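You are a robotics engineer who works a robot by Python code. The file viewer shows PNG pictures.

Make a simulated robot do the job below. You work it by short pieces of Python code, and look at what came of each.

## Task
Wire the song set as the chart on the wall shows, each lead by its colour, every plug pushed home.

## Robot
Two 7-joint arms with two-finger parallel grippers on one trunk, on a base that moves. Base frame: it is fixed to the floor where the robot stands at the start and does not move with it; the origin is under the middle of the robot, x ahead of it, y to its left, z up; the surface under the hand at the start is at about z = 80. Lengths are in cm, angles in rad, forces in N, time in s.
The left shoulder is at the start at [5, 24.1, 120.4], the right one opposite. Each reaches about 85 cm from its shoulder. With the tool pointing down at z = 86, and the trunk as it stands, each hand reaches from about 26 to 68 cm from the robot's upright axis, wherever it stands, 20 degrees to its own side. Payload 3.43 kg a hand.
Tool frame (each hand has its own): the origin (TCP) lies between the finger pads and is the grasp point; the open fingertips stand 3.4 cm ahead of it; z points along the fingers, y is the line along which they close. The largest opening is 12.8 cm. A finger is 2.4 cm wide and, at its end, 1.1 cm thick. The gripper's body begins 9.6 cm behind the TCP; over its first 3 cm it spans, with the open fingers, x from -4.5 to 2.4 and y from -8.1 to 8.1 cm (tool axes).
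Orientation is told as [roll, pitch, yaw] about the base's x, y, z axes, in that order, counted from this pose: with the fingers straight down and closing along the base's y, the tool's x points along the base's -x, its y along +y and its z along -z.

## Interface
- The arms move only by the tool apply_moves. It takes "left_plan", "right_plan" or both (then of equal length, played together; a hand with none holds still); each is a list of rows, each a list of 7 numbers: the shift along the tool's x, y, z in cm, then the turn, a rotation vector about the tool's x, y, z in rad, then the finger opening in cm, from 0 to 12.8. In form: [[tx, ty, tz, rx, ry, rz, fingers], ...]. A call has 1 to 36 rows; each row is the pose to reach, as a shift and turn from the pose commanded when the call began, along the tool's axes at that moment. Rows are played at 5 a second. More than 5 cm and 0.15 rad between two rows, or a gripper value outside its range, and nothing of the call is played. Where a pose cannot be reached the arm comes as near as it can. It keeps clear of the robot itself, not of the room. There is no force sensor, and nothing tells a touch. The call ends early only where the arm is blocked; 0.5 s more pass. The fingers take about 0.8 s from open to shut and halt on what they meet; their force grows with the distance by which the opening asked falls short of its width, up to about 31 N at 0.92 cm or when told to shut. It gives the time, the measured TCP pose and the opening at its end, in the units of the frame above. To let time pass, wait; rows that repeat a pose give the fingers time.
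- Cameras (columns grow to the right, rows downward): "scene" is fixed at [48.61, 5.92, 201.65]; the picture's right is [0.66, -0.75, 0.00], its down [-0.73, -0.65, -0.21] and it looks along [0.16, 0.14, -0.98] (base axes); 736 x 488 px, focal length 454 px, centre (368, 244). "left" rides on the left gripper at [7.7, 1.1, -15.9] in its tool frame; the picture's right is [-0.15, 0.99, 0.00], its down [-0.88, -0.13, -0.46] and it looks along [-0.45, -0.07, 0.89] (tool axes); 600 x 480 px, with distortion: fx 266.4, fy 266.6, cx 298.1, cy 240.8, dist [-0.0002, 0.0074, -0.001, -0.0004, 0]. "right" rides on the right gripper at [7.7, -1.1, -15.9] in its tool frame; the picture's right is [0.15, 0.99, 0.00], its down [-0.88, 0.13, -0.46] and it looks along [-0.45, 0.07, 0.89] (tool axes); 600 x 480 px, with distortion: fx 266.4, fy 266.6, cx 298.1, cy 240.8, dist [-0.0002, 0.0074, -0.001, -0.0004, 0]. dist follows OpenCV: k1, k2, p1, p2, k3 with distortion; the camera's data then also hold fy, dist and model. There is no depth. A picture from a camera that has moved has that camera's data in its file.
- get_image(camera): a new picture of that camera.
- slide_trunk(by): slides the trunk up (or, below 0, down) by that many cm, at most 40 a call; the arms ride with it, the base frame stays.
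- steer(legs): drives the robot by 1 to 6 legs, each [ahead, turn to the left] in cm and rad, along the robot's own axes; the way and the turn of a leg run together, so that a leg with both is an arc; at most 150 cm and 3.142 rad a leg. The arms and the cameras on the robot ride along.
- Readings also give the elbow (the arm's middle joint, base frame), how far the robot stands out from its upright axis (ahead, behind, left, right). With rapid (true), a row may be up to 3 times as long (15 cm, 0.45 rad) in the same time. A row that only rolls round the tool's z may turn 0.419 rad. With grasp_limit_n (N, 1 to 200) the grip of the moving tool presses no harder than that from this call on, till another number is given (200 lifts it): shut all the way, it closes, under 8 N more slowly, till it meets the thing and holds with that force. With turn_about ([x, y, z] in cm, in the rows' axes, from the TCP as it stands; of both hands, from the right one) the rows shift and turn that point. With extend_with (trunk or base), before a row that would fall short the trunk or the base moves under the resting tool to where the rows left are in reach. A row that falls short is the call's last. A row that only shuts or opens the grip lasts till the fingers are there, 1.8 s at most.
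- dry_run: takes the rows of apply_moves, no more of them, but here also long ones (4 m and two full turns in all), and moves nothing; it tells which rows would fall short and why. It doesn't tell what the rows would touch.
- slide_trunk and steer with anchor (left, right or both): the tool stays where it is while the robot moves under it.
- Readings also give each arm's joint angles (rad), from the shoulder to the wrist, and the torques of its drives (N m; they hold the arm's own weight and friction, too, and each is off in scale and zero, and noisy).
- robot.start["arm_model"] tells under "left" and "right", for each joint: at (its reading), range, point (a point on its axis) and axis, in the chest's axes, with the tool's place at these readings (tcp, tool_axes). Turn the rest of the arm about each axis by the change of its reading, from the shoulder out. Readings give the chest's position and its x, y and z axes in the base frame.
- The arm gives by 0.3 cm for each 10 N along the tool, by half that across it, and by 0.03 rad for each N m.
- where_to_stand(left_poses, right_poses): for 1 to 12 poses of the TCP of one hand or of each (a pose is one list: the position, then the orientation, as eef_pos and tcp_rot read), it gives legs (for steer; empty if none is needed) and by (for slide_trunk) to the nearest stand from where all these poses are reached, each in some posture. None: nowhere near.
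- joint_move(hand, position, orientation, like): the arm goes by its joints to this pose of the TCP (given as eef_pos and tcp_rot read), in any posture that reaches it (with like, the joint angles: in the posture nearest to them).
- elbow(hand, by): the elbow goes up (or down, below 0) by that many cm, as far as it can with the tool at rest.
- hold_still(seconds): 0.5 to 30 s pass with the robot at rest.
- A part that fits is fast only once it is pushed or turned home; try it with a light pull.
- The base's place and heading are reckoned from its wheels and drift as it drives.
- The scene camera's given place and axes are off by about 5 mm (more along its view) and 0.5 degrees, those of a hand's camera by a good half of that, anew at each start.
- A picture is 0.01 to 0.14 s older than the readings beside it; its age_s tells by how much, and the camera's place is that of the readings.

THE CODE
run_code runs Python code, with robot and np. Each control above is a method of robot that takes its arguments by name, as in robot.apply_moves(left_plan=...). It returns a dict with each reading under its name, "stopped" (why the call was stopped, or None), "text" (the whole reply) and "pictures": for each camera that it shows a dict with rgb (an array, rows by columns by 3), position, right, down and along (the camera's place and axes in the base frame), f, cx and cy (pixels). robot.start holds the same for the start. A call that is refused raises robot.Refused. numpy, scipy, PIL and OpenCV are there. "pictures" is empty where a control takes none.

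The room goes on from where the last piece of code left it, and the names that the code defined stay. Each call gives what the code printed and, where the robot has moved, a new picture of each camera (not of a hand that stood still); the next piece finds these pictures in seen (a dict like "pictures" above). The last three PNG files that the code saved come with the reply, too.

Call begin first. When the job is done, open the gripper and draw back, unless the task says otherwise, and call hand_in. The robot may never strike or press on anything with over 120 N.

Request:
begin()

```text
The code runs in /workdir/runs/start0.
clock: 0.0
left_eef_pos: [40.34, 39.75, 115.28]
left_tcp_rot: [0.001, 0.001, 0.001]
left_gripper_width: 12.78
left_joint angles: [-0.264, 2.192, 0.417, 1.721, 2.175, -1.564, 0.363]
left_joint torques: [7.44, 8.49, 5.19, -3.29, -0.14, -0.07, -0.02]
left_elbow: [12.09, 48.69, 137.84]
right_eef_pos: [50.6, -5.07, 107.46]
right_tcp_rot: [0.0, 0.0, 0.001]
right_gripper_width: 12.81
right_joint angles: [1.66, 0.25, -1.353, 1.325, -1.543, 1.824, -2.051]
right_joint torques: [14.58, 0.79, 5.16, -0.59, -0.07, -0.19, 0.06]
right_elbow: [35.35, -29.72, 123.28]
trunk travel left (down, up): [-37.5, 2.6]
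robot x, y, heading: [-0.21, 0.14, 0.001]
stands out: [55.2, 28.0, 56.0, 36.6]
chest position: [0.03, 0.03, 120.31]
chest axes: [[1.0, 0.0, 0.0], [0.0, 1.0, 0.0], [0.0, 0.0, 1.0]]
at 0 s; pictures: scene, right, left
```

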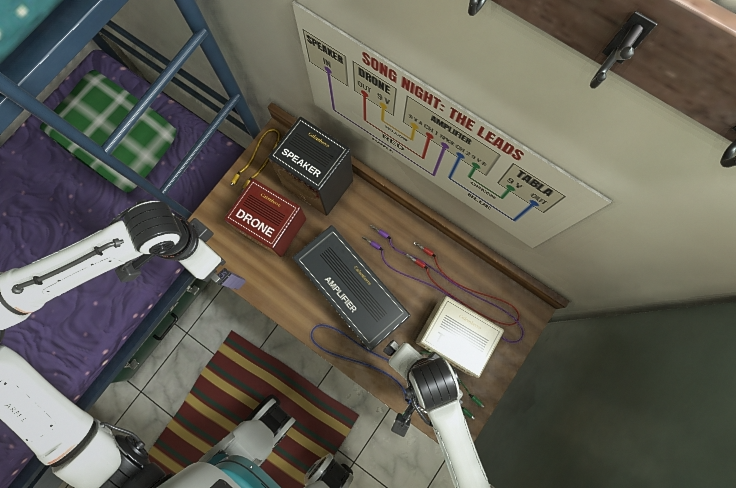

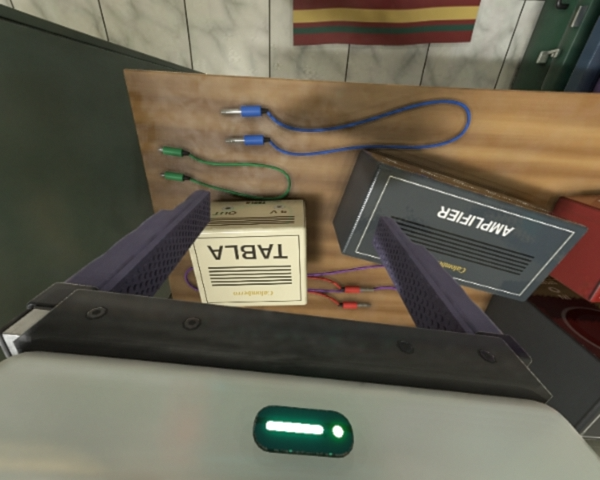

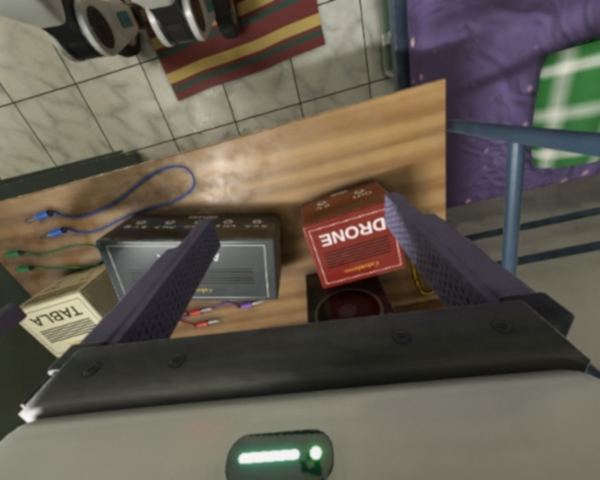

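```python
from PIL import Image
import cv2, json
S=robot.start
print(S.keys())
P=S['pictures']
for k in P:
    print(k,{a:b for a,b in P[k].items() if a!='rgb'})
def crop(img,box,s,name):
    im=Image.fromarray(img).crop(box)
    im=im.resize((int(im.width*s),int(im.height*s)),Image.LANCZOS); im.save(name)
crop(P['scene']['rgb'],(280,0,630,260),4,'a.png')
crop(P['scene']['rgb'],(180,90,580,450),3.5,'b.png')
print(S['arm_model'])
```

```text
dict_keys(['stopped', 'text', 'clock', 'left_eef_pos', 'left_tcp_rot', 'left_gripper_width', 'left_joint angles', 'left_joint torques', 'left_elbow', 'right_eef_pos', 'right_tcp_rot', 'right_gripper_width', 'right_joint angles', 'right_joint torques', 'right_elbow', 'trunk travel left (down, up)', 'robot x, y, heading', 'stands out', 'chest position', 'chest axes', 'pictures', 'arm_model'])
scene {'position': array([ 48.61,   5.92, 201.65]), 'right': array([ 0.6613, -0.7502,  0.    ]), 'down': array([-0.7326, -0.6458, -0.2148]), 'along': array([ 0.1611,  0.142 , -0.9767]), 'f': 453.6, 'cx': 368.0, 'cy': 244.0, 'age_s': 0.047}
right {'position': array([ 42.98,  -6.09, 123.36]), 'right': array([-0.1469,  0.9892,  0.0018]), 'down': array([0.8806, 0.1299, 0.4556]), 'along': array([ 0.4504,  0.0685, -0.8901]), 'f': 266.4, 'cx': 298.1, 'cy': 240.8, 'fy': 266.6, 'dist': array([-0.0002,  0.0074, -0.001 , -0.0004,  0.    ]), 'model': 'radial', 'age_s': 0.05}
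left {'position': array([ 32.66,  40.99, 131.05]), 'right': array([1.453e-01, 9.894e-01, 1.000e-04]), 'down': array([ 0.8808, -0.1294,  0.4556]), 'along': array([ 0.4507, -0.0661, -0.8902]), 'f': 266.4, 'cx': 298.1, 'cy': 240.8, 'fy': 266.6, 'dist': array([-0.0002,  0.0074, -0.001 , -0.0004,  0.    ]), 'model': 'radial', 'age_s': 0.018}
{'left': {'at': [-0.26442, 2.19283, 0.41644, 1.72142, 2.17433, -1.56347, 0.3639], 'range': [[-1.15192, 2.96706], [-0.40143, 2.56563], [-2.56563, 2.56563], [0.03491, 2.51327], [-2.86234, 2.86234], [-2.00713, 2.00713], [-3.00197, 3.00197]], 'point': [[5.0, 17.68, 0.0], [5.0, 24.12, 0.0], [6.42, 31.67, 5.23], [11.66, 48.84, 17.59], [21.22, 46.97, 18.66], [40.29, 39.73, 18.52], [40.3, 39.73, 13.02]], 'axis': [[0.0, -1.0, 0.0], [0.9653, 0.0, -0.2613], [-0.1523, -0.8127, -0.5624], [0.1963, 0.5329, -0.8231], [-0.9349, 0.355, 0.0068], [-0.355, -0.9349, -0.0003], [-0.0006, -0.0001, 1.0]], 'slides': [False, False, False, False, False, False, False], 'tcp': [40.31, 39.73, -5.08], 'tool_axes': [[-1.0, -0.001, -0.0006], [-0.001, 1.0, 0.0001], [0.0006, 0.0001, -1.0]]}, 'right': {'at': [1.66016, 0.24871, -1.35315, 1.32558, -1.54339, 1.82387, -2.05146], 'range': [[-1.15192, 2.96706], [-0.40143, 2.56563], [-2.56563, 2.56563], [0.03491, 2.51327], [-2.86234, 2.86234], [-2.00713, 2.00713], [-3.00197, 3.00197]], 'point': [[5.0, -17.67, 0.0], [5.0, -24.11, 0.0], [13.98, -26.4, 0.81], [35.37, -29.85, 3.16], [41.43, -22.55, 5.61], [50.57, -5.04, 10.72], [50.57, -5.04, 5.22]], 'axis': [[0.0, -1.0, 0.0], [0.0893, 0.0, -0.996], [0.9653, -0.2462, 0.0866], [-0.1402, -0.2093, 0.9678], [0.448, 0.8582, 0.2505], [-0.8865, 0.4627, 0.0], [0.0, 0.0001, -1.0]], 'slides': [False, False, False, False, False, False, False], 'tcp': [50.57, -5.04, -12.88], 'tool_axes': [[-1.0, 0.0005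, 0.0], [0.0005, 1.0, 0.0001], [0.0, 0.0001, -1.0]]}}
at 0 s; pictures: a.png, b.png
```

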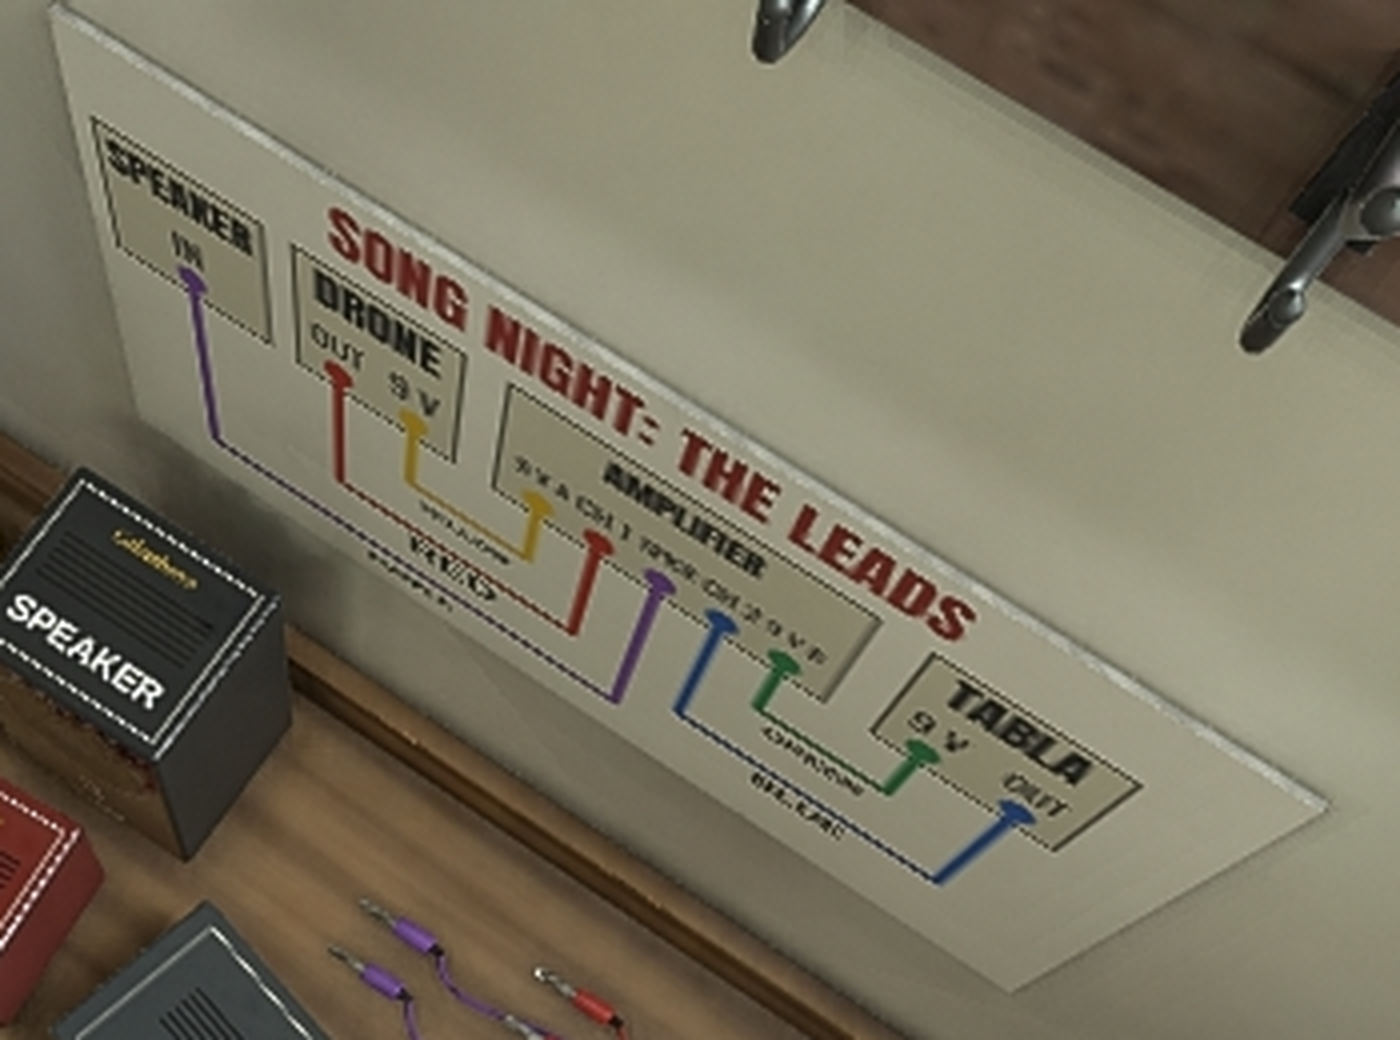

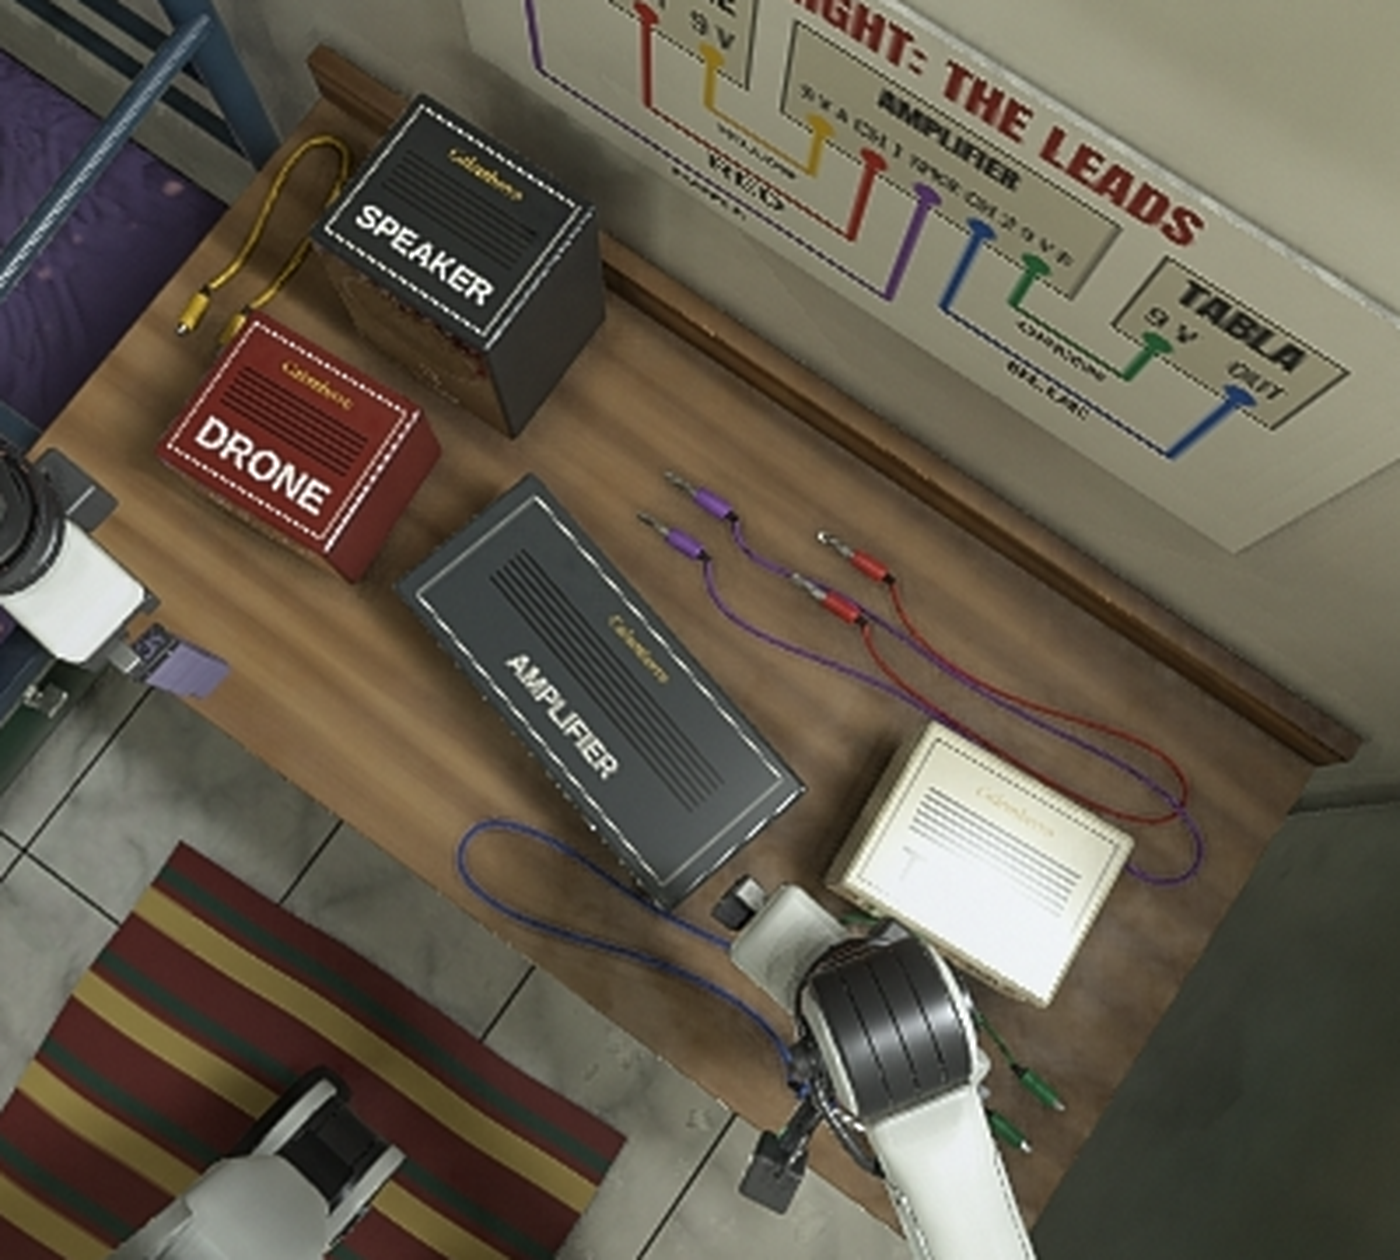

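```python
from scipy.spatial.transform import Rotation as Rot
from PIL import ImageDraw
np.set_printoptions(precision=3,suppress=True,linewidth=160)
def camR(c): 
    M=np.array([c['right'],c['down'],c['along']],float)
    U,_,Vt=np.linalg.svd(M); return U@Vt
def proj(c,X):
    X=np.asarray(X,float); q=(X-c['position'])@camR(c).T
    x=q[...,0]/q[...,2]; y=q[...,1]/q[...,2]
    if 'dist' in c:
        k1,k2,p1,p2,k3=c['dist']; r2=x*x+y*y; d=1+k1*r2+k2*r2*r2+k3*r2**3
        x,y=x*d+2*p1*x*y+p2*(r2+2*x*x), y*d+p1*(r2+2*y*y)+2*p2*x*y
    return np.stack([c['cx']+c['f']*x,c['cy']+c.get('fy',c['f'])*y],-1)
def ray(c,uv):
    u,v=uv
    if 'dist' in c:
        K=np.array([[c['f'],0,c['cx']],[0,c['fy'],c['cy']],[0,0,1]])
        x,y=cv2.undistortPoints(np.array([[[u,v]]],float),K,np.array(c['dist'],float))[0,0]
    else: x,y=(u-c['cx'])/c['f'],(v-c['cy'])/c['f']
    d=camR(c).T@np.array([x,y,1.]); return d/np.linalg.norm(d)
def onz(c,uv,z):
    d=ray(c,uv); return c['position']+d*(z-c['position'][2])/d[2]
def onplane(c,uv,p0,n):
    d=ray(c,uv); return c['position']+d*((np.array(p0)-c['position'])@n)/(d@n)
def tri(obs):
    A=np.zeros((3,3));b=np.zeros(3)
    for c,uv in obs:
        d=ray(c,uv); M=np.eye(3)-np.outer(d,d); A+=M; b+=M@c['position']
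    X=np.linalg.solve(A,b)
    return X,[np.round(proj(c,X)-np.array(uv),1).tolist() for c,uv in obs]
def ortho(c,z,xr,yr,s=12,name=None,grid=5):
    # picture: up = +x, left=+y
    xs=np.arange(xr[1],xr[0],-1/s); ys=np.arange(yr[1],yr[0],-1/s)
    X,Y=np.meshgrid(xs,ys,indexing='ij')
    Pw=np.stack([X,Y,np.full_like(X,z)],-1)
    uv=proj(c,Pw).astype(np.float32)
    im=cv2.remap(c['rgb'],uv[...,0],uv[...,1],cv2.INTER_CUBIC)
    im=Image.fromarray(im); d=ImageDraw.Draw(im,'RGBA')
    if grid:
        for x in np.arange(np.ceil(xr[0]/grid)*grid,xr[1],grid):
            r=(xr[1]-x)*s; d.line([(0,r),(im.width,r)],fill=(255,255,255,50)); d.text((2,r),'%g'%x,fill=(255,255,0,255))
        for y in np.arange(np.ceil(yr[0]/grid)*grid,yr[1],grid):
            r=(yr[1]-y)*s; d.line([(r,0),(r,im.height)],fill=(255,255,255,50)); d.text((r,2),'%g'%y,fill=(255,255,0,255))
    if name: im.save(name)
    return im
P0=P
ortho(P['scene'],80,(25,105),(-45,70),12,'a.png')
ortho(P['right'],80,(25,105),(-45,70),12,'b.png')
ortho(P['left'],80,(25,105),(-45,70),12,'c.png')
```

```text
at 0 s; pictures: a.png, b.png, c.png
```

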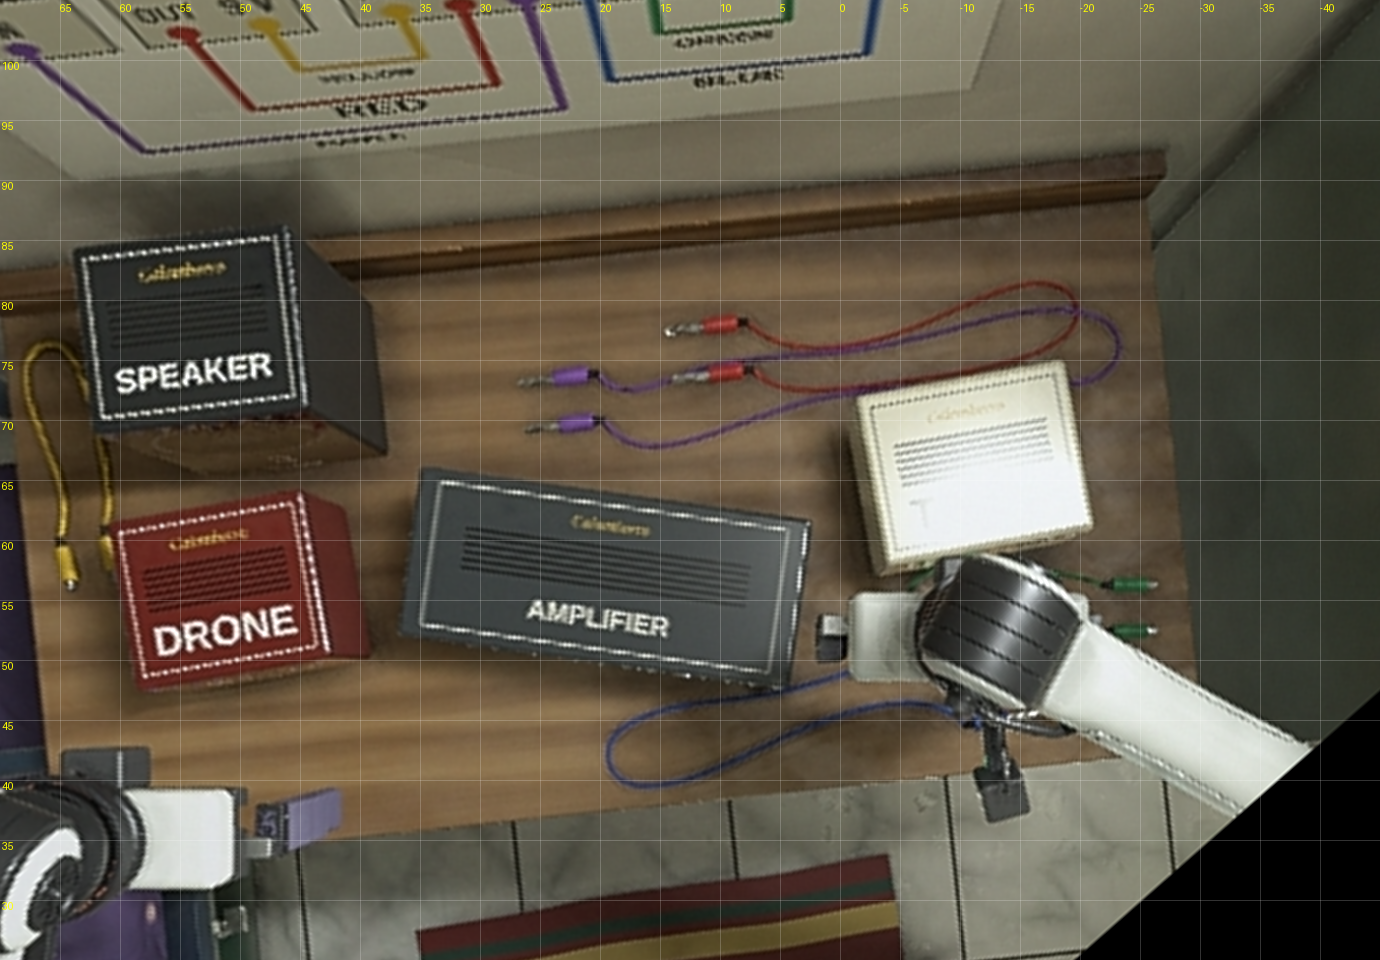

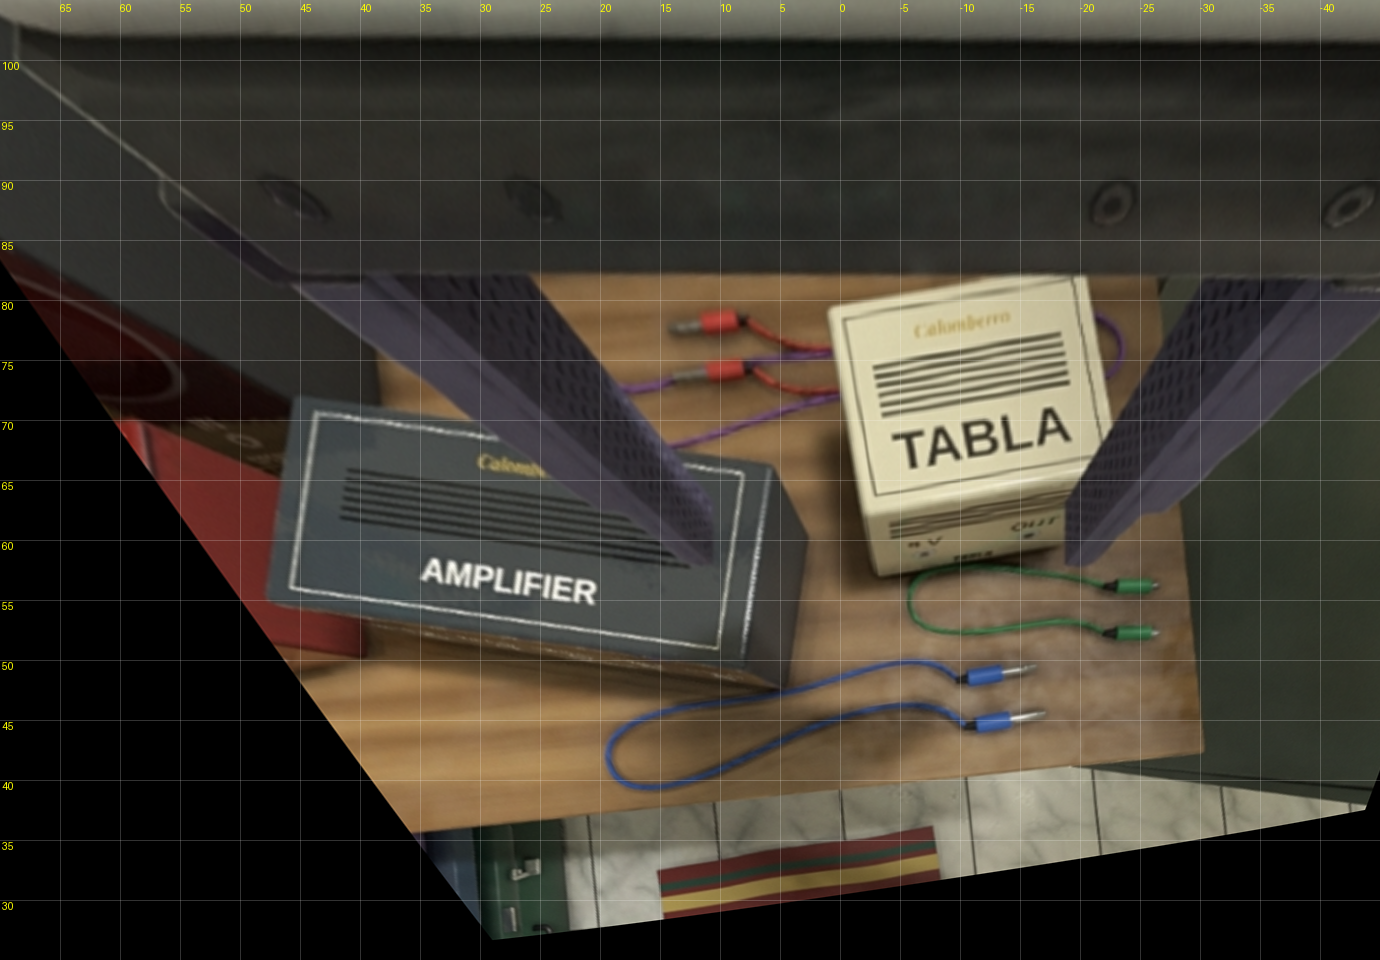

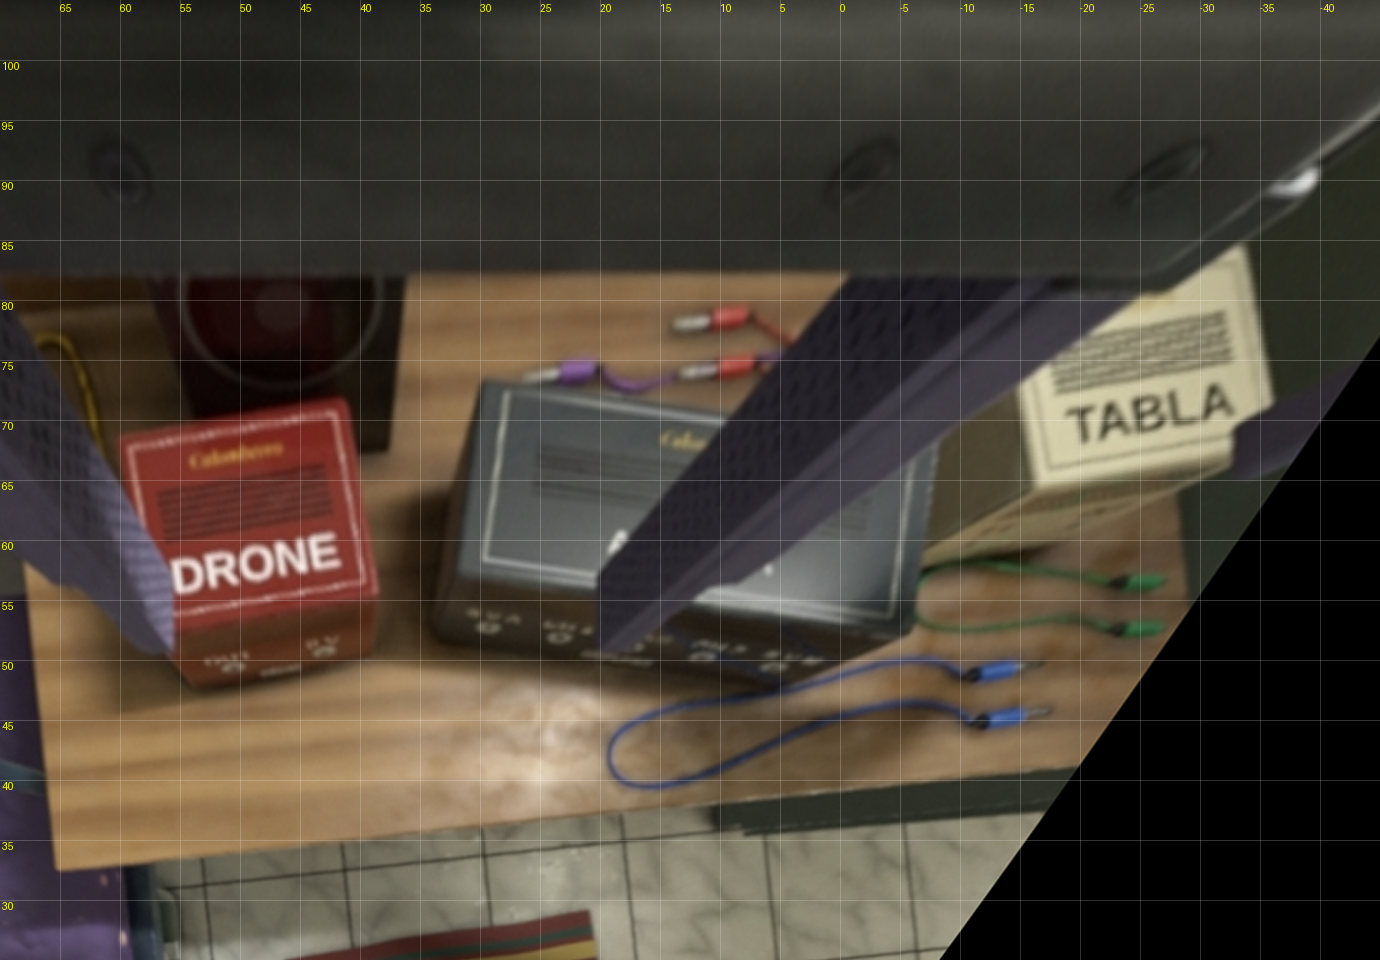

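```python
def zoom(c,box,s,name=None,step=20,gain=1.0,pts=None):
    img=c['rgb'] if isinstance(c,dict) else c
    if gain!=1: img=(255*(img/255.)**(1/gain)).astype(np.uint8)
    im=Image.fromarray(img).crop(box)
    im=im.resize((int(im.width*s),int(im.height*s)),Image.BICUBIC)
    d=ImageDraw.Draw(im,'RGBA')
    if step:
        for u in range(-(-box[0]//step)*step,box[2],step):
            x=(u-box[0]+.5)*s; d.line([(x,0),(x,im.height)],fill=(255,255,255,35)); d.text((x+2,2),str(u),fill=(255,255,0,255))
        for v in range(-(-box[1]//step)*step,box[3],step):
            y=(v-box[1]+.5)*s; d.line([(0,y),(im.width,y)],fill=(255,255,255,35)); d.text((2,y+2),str(v),fill=(255,255,0,255))
    if pts is not None:
        for p in np.atleast_2d(pts):
            x=(p[0]-box[0]+.5)*s;y=(p[1]-box[1]+.5)*s
            d.line([(x-5,y),(x+5,y)],fill=(0,255,255,255)); d.line([(x,y-5),(x,y+5)],fill=(0,255,255,255))
    if name: im.save(name)
    return im
zoom(P['scene'],(0,0,736,488),2,'a.png',50,1.3)
zoom(P['left'],(0,0,600,360),2.4,'b.png',50,1.3)
zoom(P['right'],(0,0,600,360),2.4,'c.png',50,1.3)
```

```text
at 0 s; pictures: a.png, b.png, c.png
```

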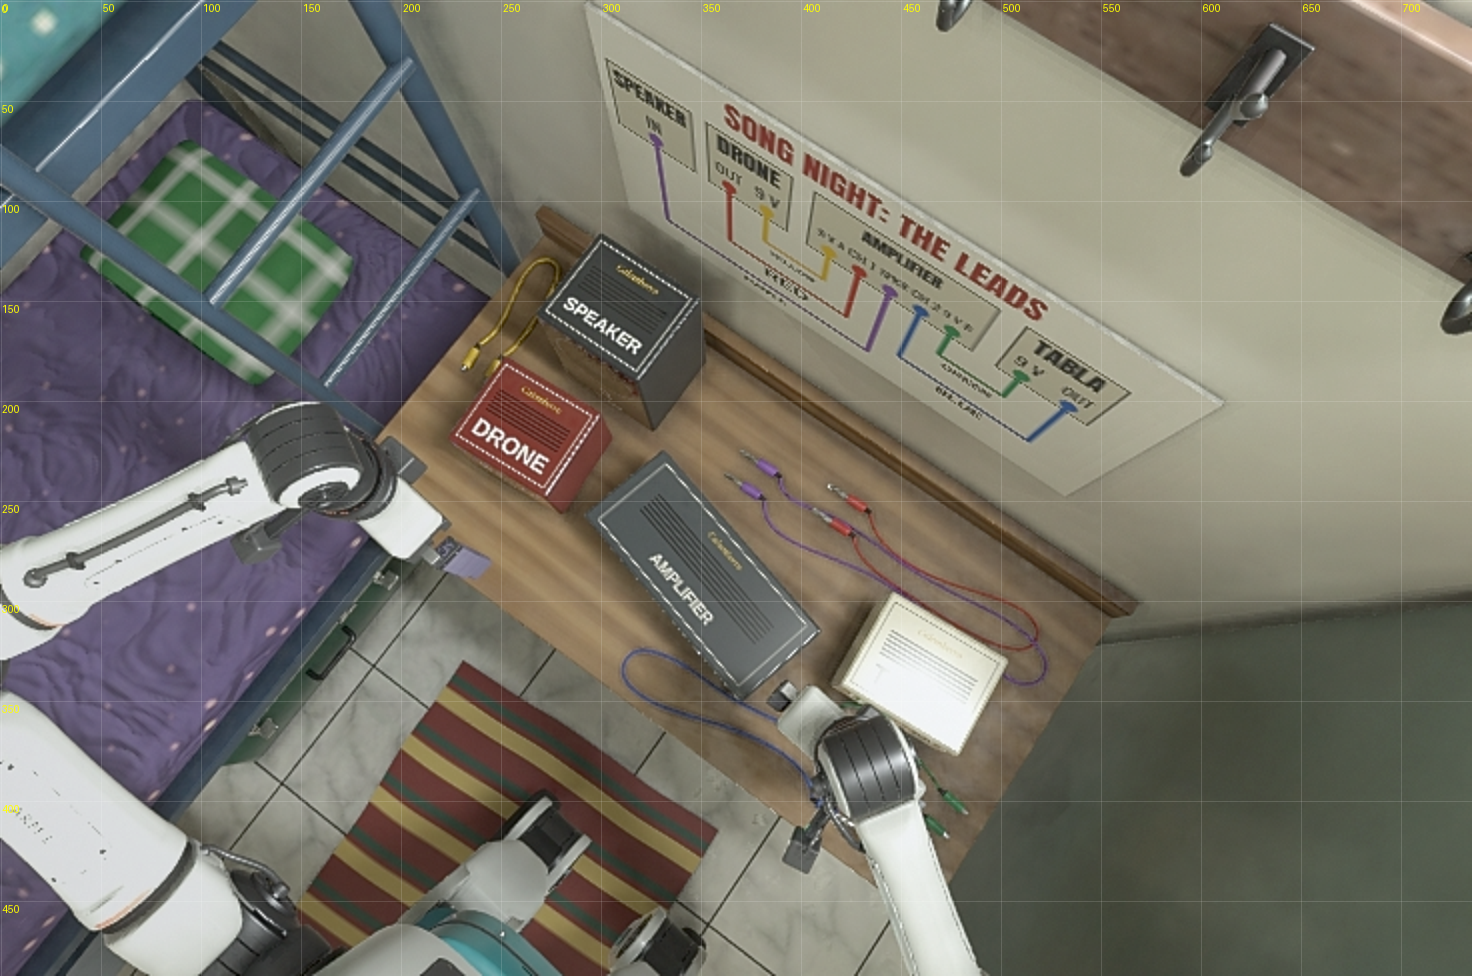

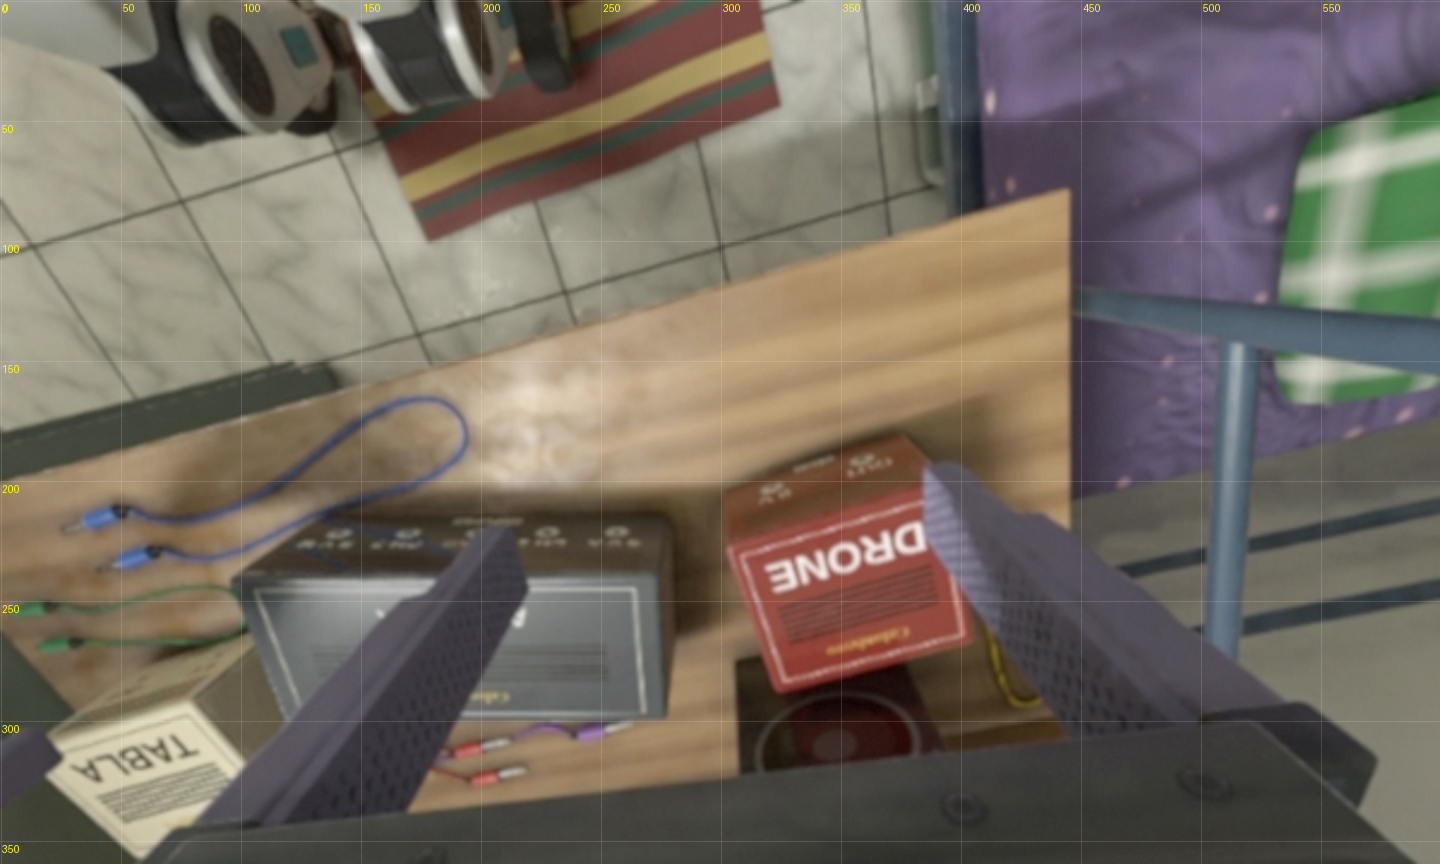

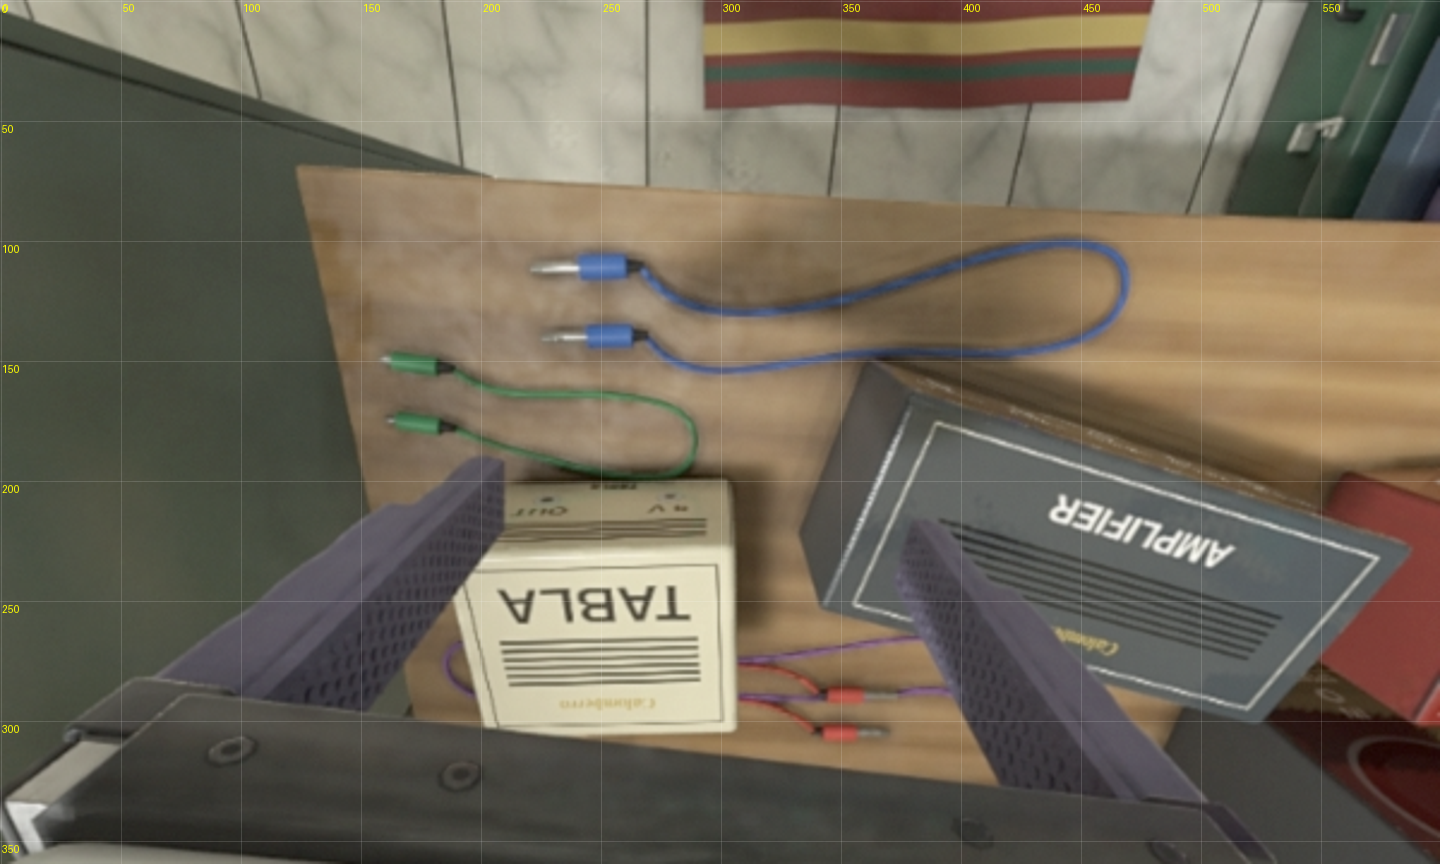

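```python
sc,L,Rr=P['scene'],P['left'],P['right']
print('rung',tri([(sc,(164,191)),(L,(515,143))]))
print('drone top FR',tri([(sc,(273,247.5)),(L,(303,227))]))
print('drone top BR',tri([(sc,(300,207)),(L,(324,288))]))
print('drone top BL',tri([(sc,(253,180)),(L,(404,269))]))
print('amp top FR',tri([(Rr,(378,164)),(L,(96,241)),(sc,(369,348))]))
print('amp top BL',tri([(Rr,(523,300)),(L,(277,298)),(sc,(332,226))]))
print('tabla top FL',tri([(Rr,(305,227)),(L,(78,291)),(sc,(421,341))]))
# cupboard: vertical edge
for uv in [(0,5),(204,73)]:
    d=ray(Rr,uv); print('R',Rr['position'],d, d[0]/d[1])
for uv in [(0,179),(120,150)]:
    d=ray(L,uv); print('L',d,d[0]/d[1])
print(onz(L,(130,151),0), onz(L,(141,162),0))
for uv in [(550,322),(735,297)]:
    d=ray(sc,uv); print('S',d,d[0]/d[1])
def R_of(rpy): return Rot.from_euler('xyz',rpy).as_matrix()@np.diag([-1.,1,-1])
def rpy_of(R): return Rot.from_matrix(R@np.diag([-1.,1,-1])).as_euler('xyz')
for h in ['left','right']:
    R=R_of(S[h+'_tcp_rot']); print(R.T@(P[h]['position']-S[h+'_eef_pos']), camR(P[h])@R)
```

```text
rung (array([42.52 , 71.673, 89.314]), [[-1.0, -0.3], [-2.0, 0.8]])
drone top FR (array([50.529, 39.185, 91.012]), [[0.0, 0.0], [0.0, 0.0]])
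drone top BR (array([62.611, 41.214, 91.875]), [[-0.2, -0.5], [-0.7, -0.3]])
drone top BL (array([59.779, 54.872, 92.945]), [[-0.8, -0.9], [-1.9, -0.4]])
amp top FR (array([47.947,  4.639, 91.08 ]), [[2.7, 1.6], [1.1, -0.6], [1.2, 1.5]])
amp top BL (array([64.429, 32.109, 90.936]), [[-0.4, -0.4], [-0.9, -0.1], [-0.4, -0.7]])
tabla top FL (array([57.095, -3.125, 91.66 ]), [[-0.8, 1.3], [1.2, 0.3], [-0.7, 1.1]])
R [ 42.98  -6.09 123.36] [-0.085 -0.654 -0.751] 0.12981388255639847
R [ 42.98  -6.09 123.36] [-0.04  -0.293 -0.955] 0.13806669826935536
L [ 0.06  -0.749 -0.66 ] -0.0796000966593523
L [ 0.044 -0.546 -0.837] -0.08145359563972072
[ 40.702 -40.046   0.   ] [ 46.212 -37.036   0.   ]
S [ 0.275 -0.247 -0.929] -1.1127093052817991
S [ 0.473 -0.418 -0.776] -1.1298270643510286
[  7.695   1.263 -15.761] [[-0.146  0.989  0.001]
 [-0.88  -0.13  -0.457]
 [-0.452 -0.067  0.89 ]]
[  7.621  -1.012 -15.9  ] [[ 0.146  0.989 -0.002]
 [-0.881  0.129 -0.456]
 [-0.451  0.068  0.89 ]]
at 0 s; pictures: none, as the robot has not moved
```

```python
ST={k:v for k,v in S.items() if k not in('pictures','arm_model')}
GR={'left':12.8,'right':12.8}
CMD={}
def upd(r):
    for k,v in r.items():
        if k not in('pictures',): ST[k]=v
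    if r.get('stopped'): print('STOPPED:',r['stopped'])
    return r
def pose(h): return np.array(ST[h+'_eef_pos'],float),R_of(ST[h+'_tcp_rot'])
def show(h=None):
    for a in ([h] if h else ['left','right']):
        print(a,'pos',ST[a+'_eef_pos'],'rot',ST[a+'_tcp_rot'],'w',ST[a+'_gripper_width'],'elb',ST[a+'_elbow'],'q',ST[a+'_joint angles'],'tq',ST[a+'_joint torques'])
    print('t',ST['clock'],'base',ST['robot x, y, heading'],'chest',ST['chest position'])
def rows_for(h,wps,g=None,lin=3.0,ang=0.12,base=None):
    p0,R0=base if base is not None else pose(h)
    rows=[];pc,Rc=p0,R0; gc=GR[h]
    for wp in wps:
        p,R=wp[0],wp[1]
        p=pc if p is None else np.array(p,float); R=Rc if R is None else (np.array(R) if np.ndim(R)==2 else R_of(R))
        gg=wp[2] if len(wp)>2 else (g if g is not None else gc)
        rv=Rot.from_matrix(Rc.T@R).as_rotvec()
        n=max(1,int(np.ceil(max(np.linalg.norm(p-pc)/lin,np.linalg.norm(rv)/ang)-1e-6)))
        for i in range(1,n+1):
            t=i/n; pi=pc+(p-pc)*t; Ri=Rc@Rot.from_rotvec(rv*t).as_matrix()
            rows.append((pi,Ri,gg))
        pc,Rc,gc=p,R,gg
    return rows
def rel(rows,p0,R0): return [[*map(float,R0.T@(p-p0)),*map(float,Rot.from_matrix(R0.T@R).as_rotvec()),float(g)] for p,R,g in rows]
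def cmdpose(h):
    p,R=pose(h)
    if h in CMD:
        pc,Rc=CMD[h]
        if np.linalg.norm(pc-p)<1.2 and Rot.from_matrix(Rc.T@R).magnitude()<0.06: return pc,Rc
    return p,R
def go(h,wps,g=None,lin=3.0,ang=0.12,**kw):
    base=cmdpose(h)
    rows=rows_for(h,wps,g,lin,ang,base)
    while rows:
        ch,rows=rows[:36],rows[36:]
        r=upd(robot.apply_moves(**{h+'_plan':rel(ch,*base)},**kw))
        GR[h]=ch[-1][2]; base=(ch[-1][0],ch[-1][1]); CMD[h]=base
        if r['stopped']:
            CMD.pop(h); print(r['text']); break
    return r
def dry(h,wps,lin=8,ang=0.3):
    base=cmdpose(h); rows=rows_for(h,wps,None,lin,ang,base)
    r=robot.dry_run(**{h+'_plan':rel(rows,*base)}); print(r['text']); return r
def pic(c):
    r=robot.get_image(camera=c); return r['pictures'][c]
r=dry('left',[([52,36,108],[0,0,0.3])])
r=go('left',[([52,36,110],[0,0,0.3])])
show('left'); print(r['text']); print(r['pictures'].keys())
```

```text
every row is in reach
left pos [52.03, 36.07, 110.06] rot [-0.001, 0.001, 0.3] w 12.78 elb [23.23, 43.19, 137.12] q [-0.759, 2.438, 0.627, 1.342, 2.229, -1.419, 0.597] tq [12.5, 4.75, 4.57, -3.32, -0.21, 0.03, 0.01]
t 1.5 base [-0.21, 0.14, 0.001] chest [0.02, 0.03, 120.3]
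clock: 1.5
left_eef_pos: [52.03, 36.07, 110.06]
left_tcp_rot: [-0.001, 0.001, 0.3]
left_gripper_width: 12.78
left_joint angles: [-0.759, 2.438, 0.627, 1.342, 2.229, -1.419, 0.597]
left_joint torques: [12.5, 4.75, 4.57, -3.32, -0.21, 0.03, 0.01]
left_elbow: [23.23, 43.19, 137.12]
right_eef_pos: [50.6, -5.07, 107.47]
right_tcp_rot: [0.0, 0.0, 0.001]
right_gripper_width: 12.81
right_joint angles: [1.66, 0.248, -1.353, 1.326, -1.543, 1.824, -2.051]
right_joint torques: [14.14, 1.08, 5.49, -0.53, -0.06, -0.24, 0.01]
right_elbow: [35.35, -29.72, 123.28]
left joints allow a turn about the tool's z of: [3.665, -2.443]
trunk travel left (down, up): [-37.5, 2.6]
robot x, y, heading: [-0.21, 0.14, 0.001]
stands out: [56.8, 28.0, 50.4, 36.6]
chest position: [0.02, 0.03, 120.3]
chest axes: [[1.0, 0.0, 0.0001], [0.0, 1.0, 0.0], [-0.0001, 0.0, 1.0]]
dict_keys([])
at 2 s; pictures: scene, left
```

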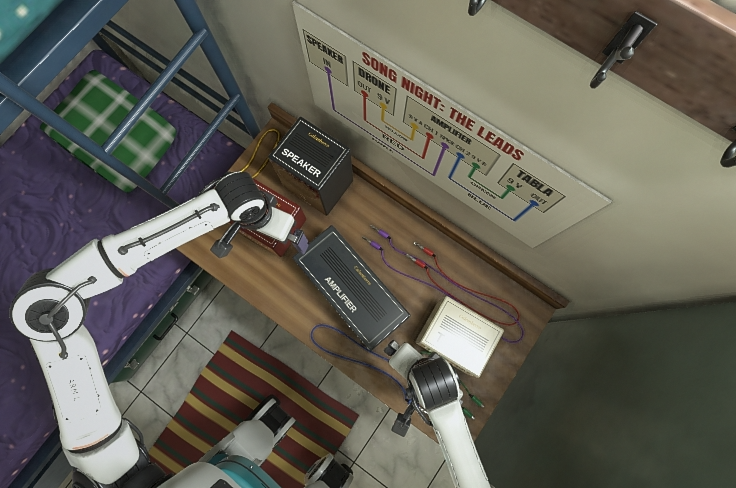

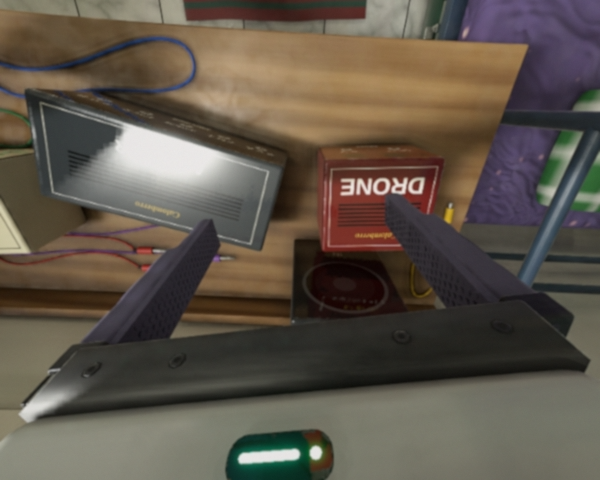

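```python
def RT(yaw,tilt=0,roll=0): return R_of([roll,-tilt,yaw])
dry('left',[([60,28,106],RT(0.7,0.0)),([62,28,101],RT(0.9,0.15))])
r=go('left',[([60,28,108],RT(0.7,0.0)),([62,28,101],RT(0.9,0.15))],g=8)
show('left')
V1=pic('left'); Vs=pic('scene')
zoom(V1,(150,60,500,330),4,'a.png',20,1.6)
```

```text
left hand would fall short: row 2, 3 (row 2: joint 1, 2 at its end (1 is at the shoulder); short by 2.2 cm and 0.07 rad; another posture of the arm reaches the last pose; with extend_with the robot looks for a place from which the rows are in reach)
left pos [58.43, 29.44, 108.2] rot [-0.005, -0.001, 0.638] w 8.06 elb [29.99, 39.36, 130.55] q [-1.166, 2.56, 1.169, 1.049, 1.946, -1.592, 1.044] tq [15.31, 1.8, 4.68, -1.89, -0.06, 0.04, -0.06]
t 2.8 base [-0.22, 0.14, 0.001] chest [-0.11, -0.02, 120.56]
at 3 s; pictures: scene, left, a.png
```

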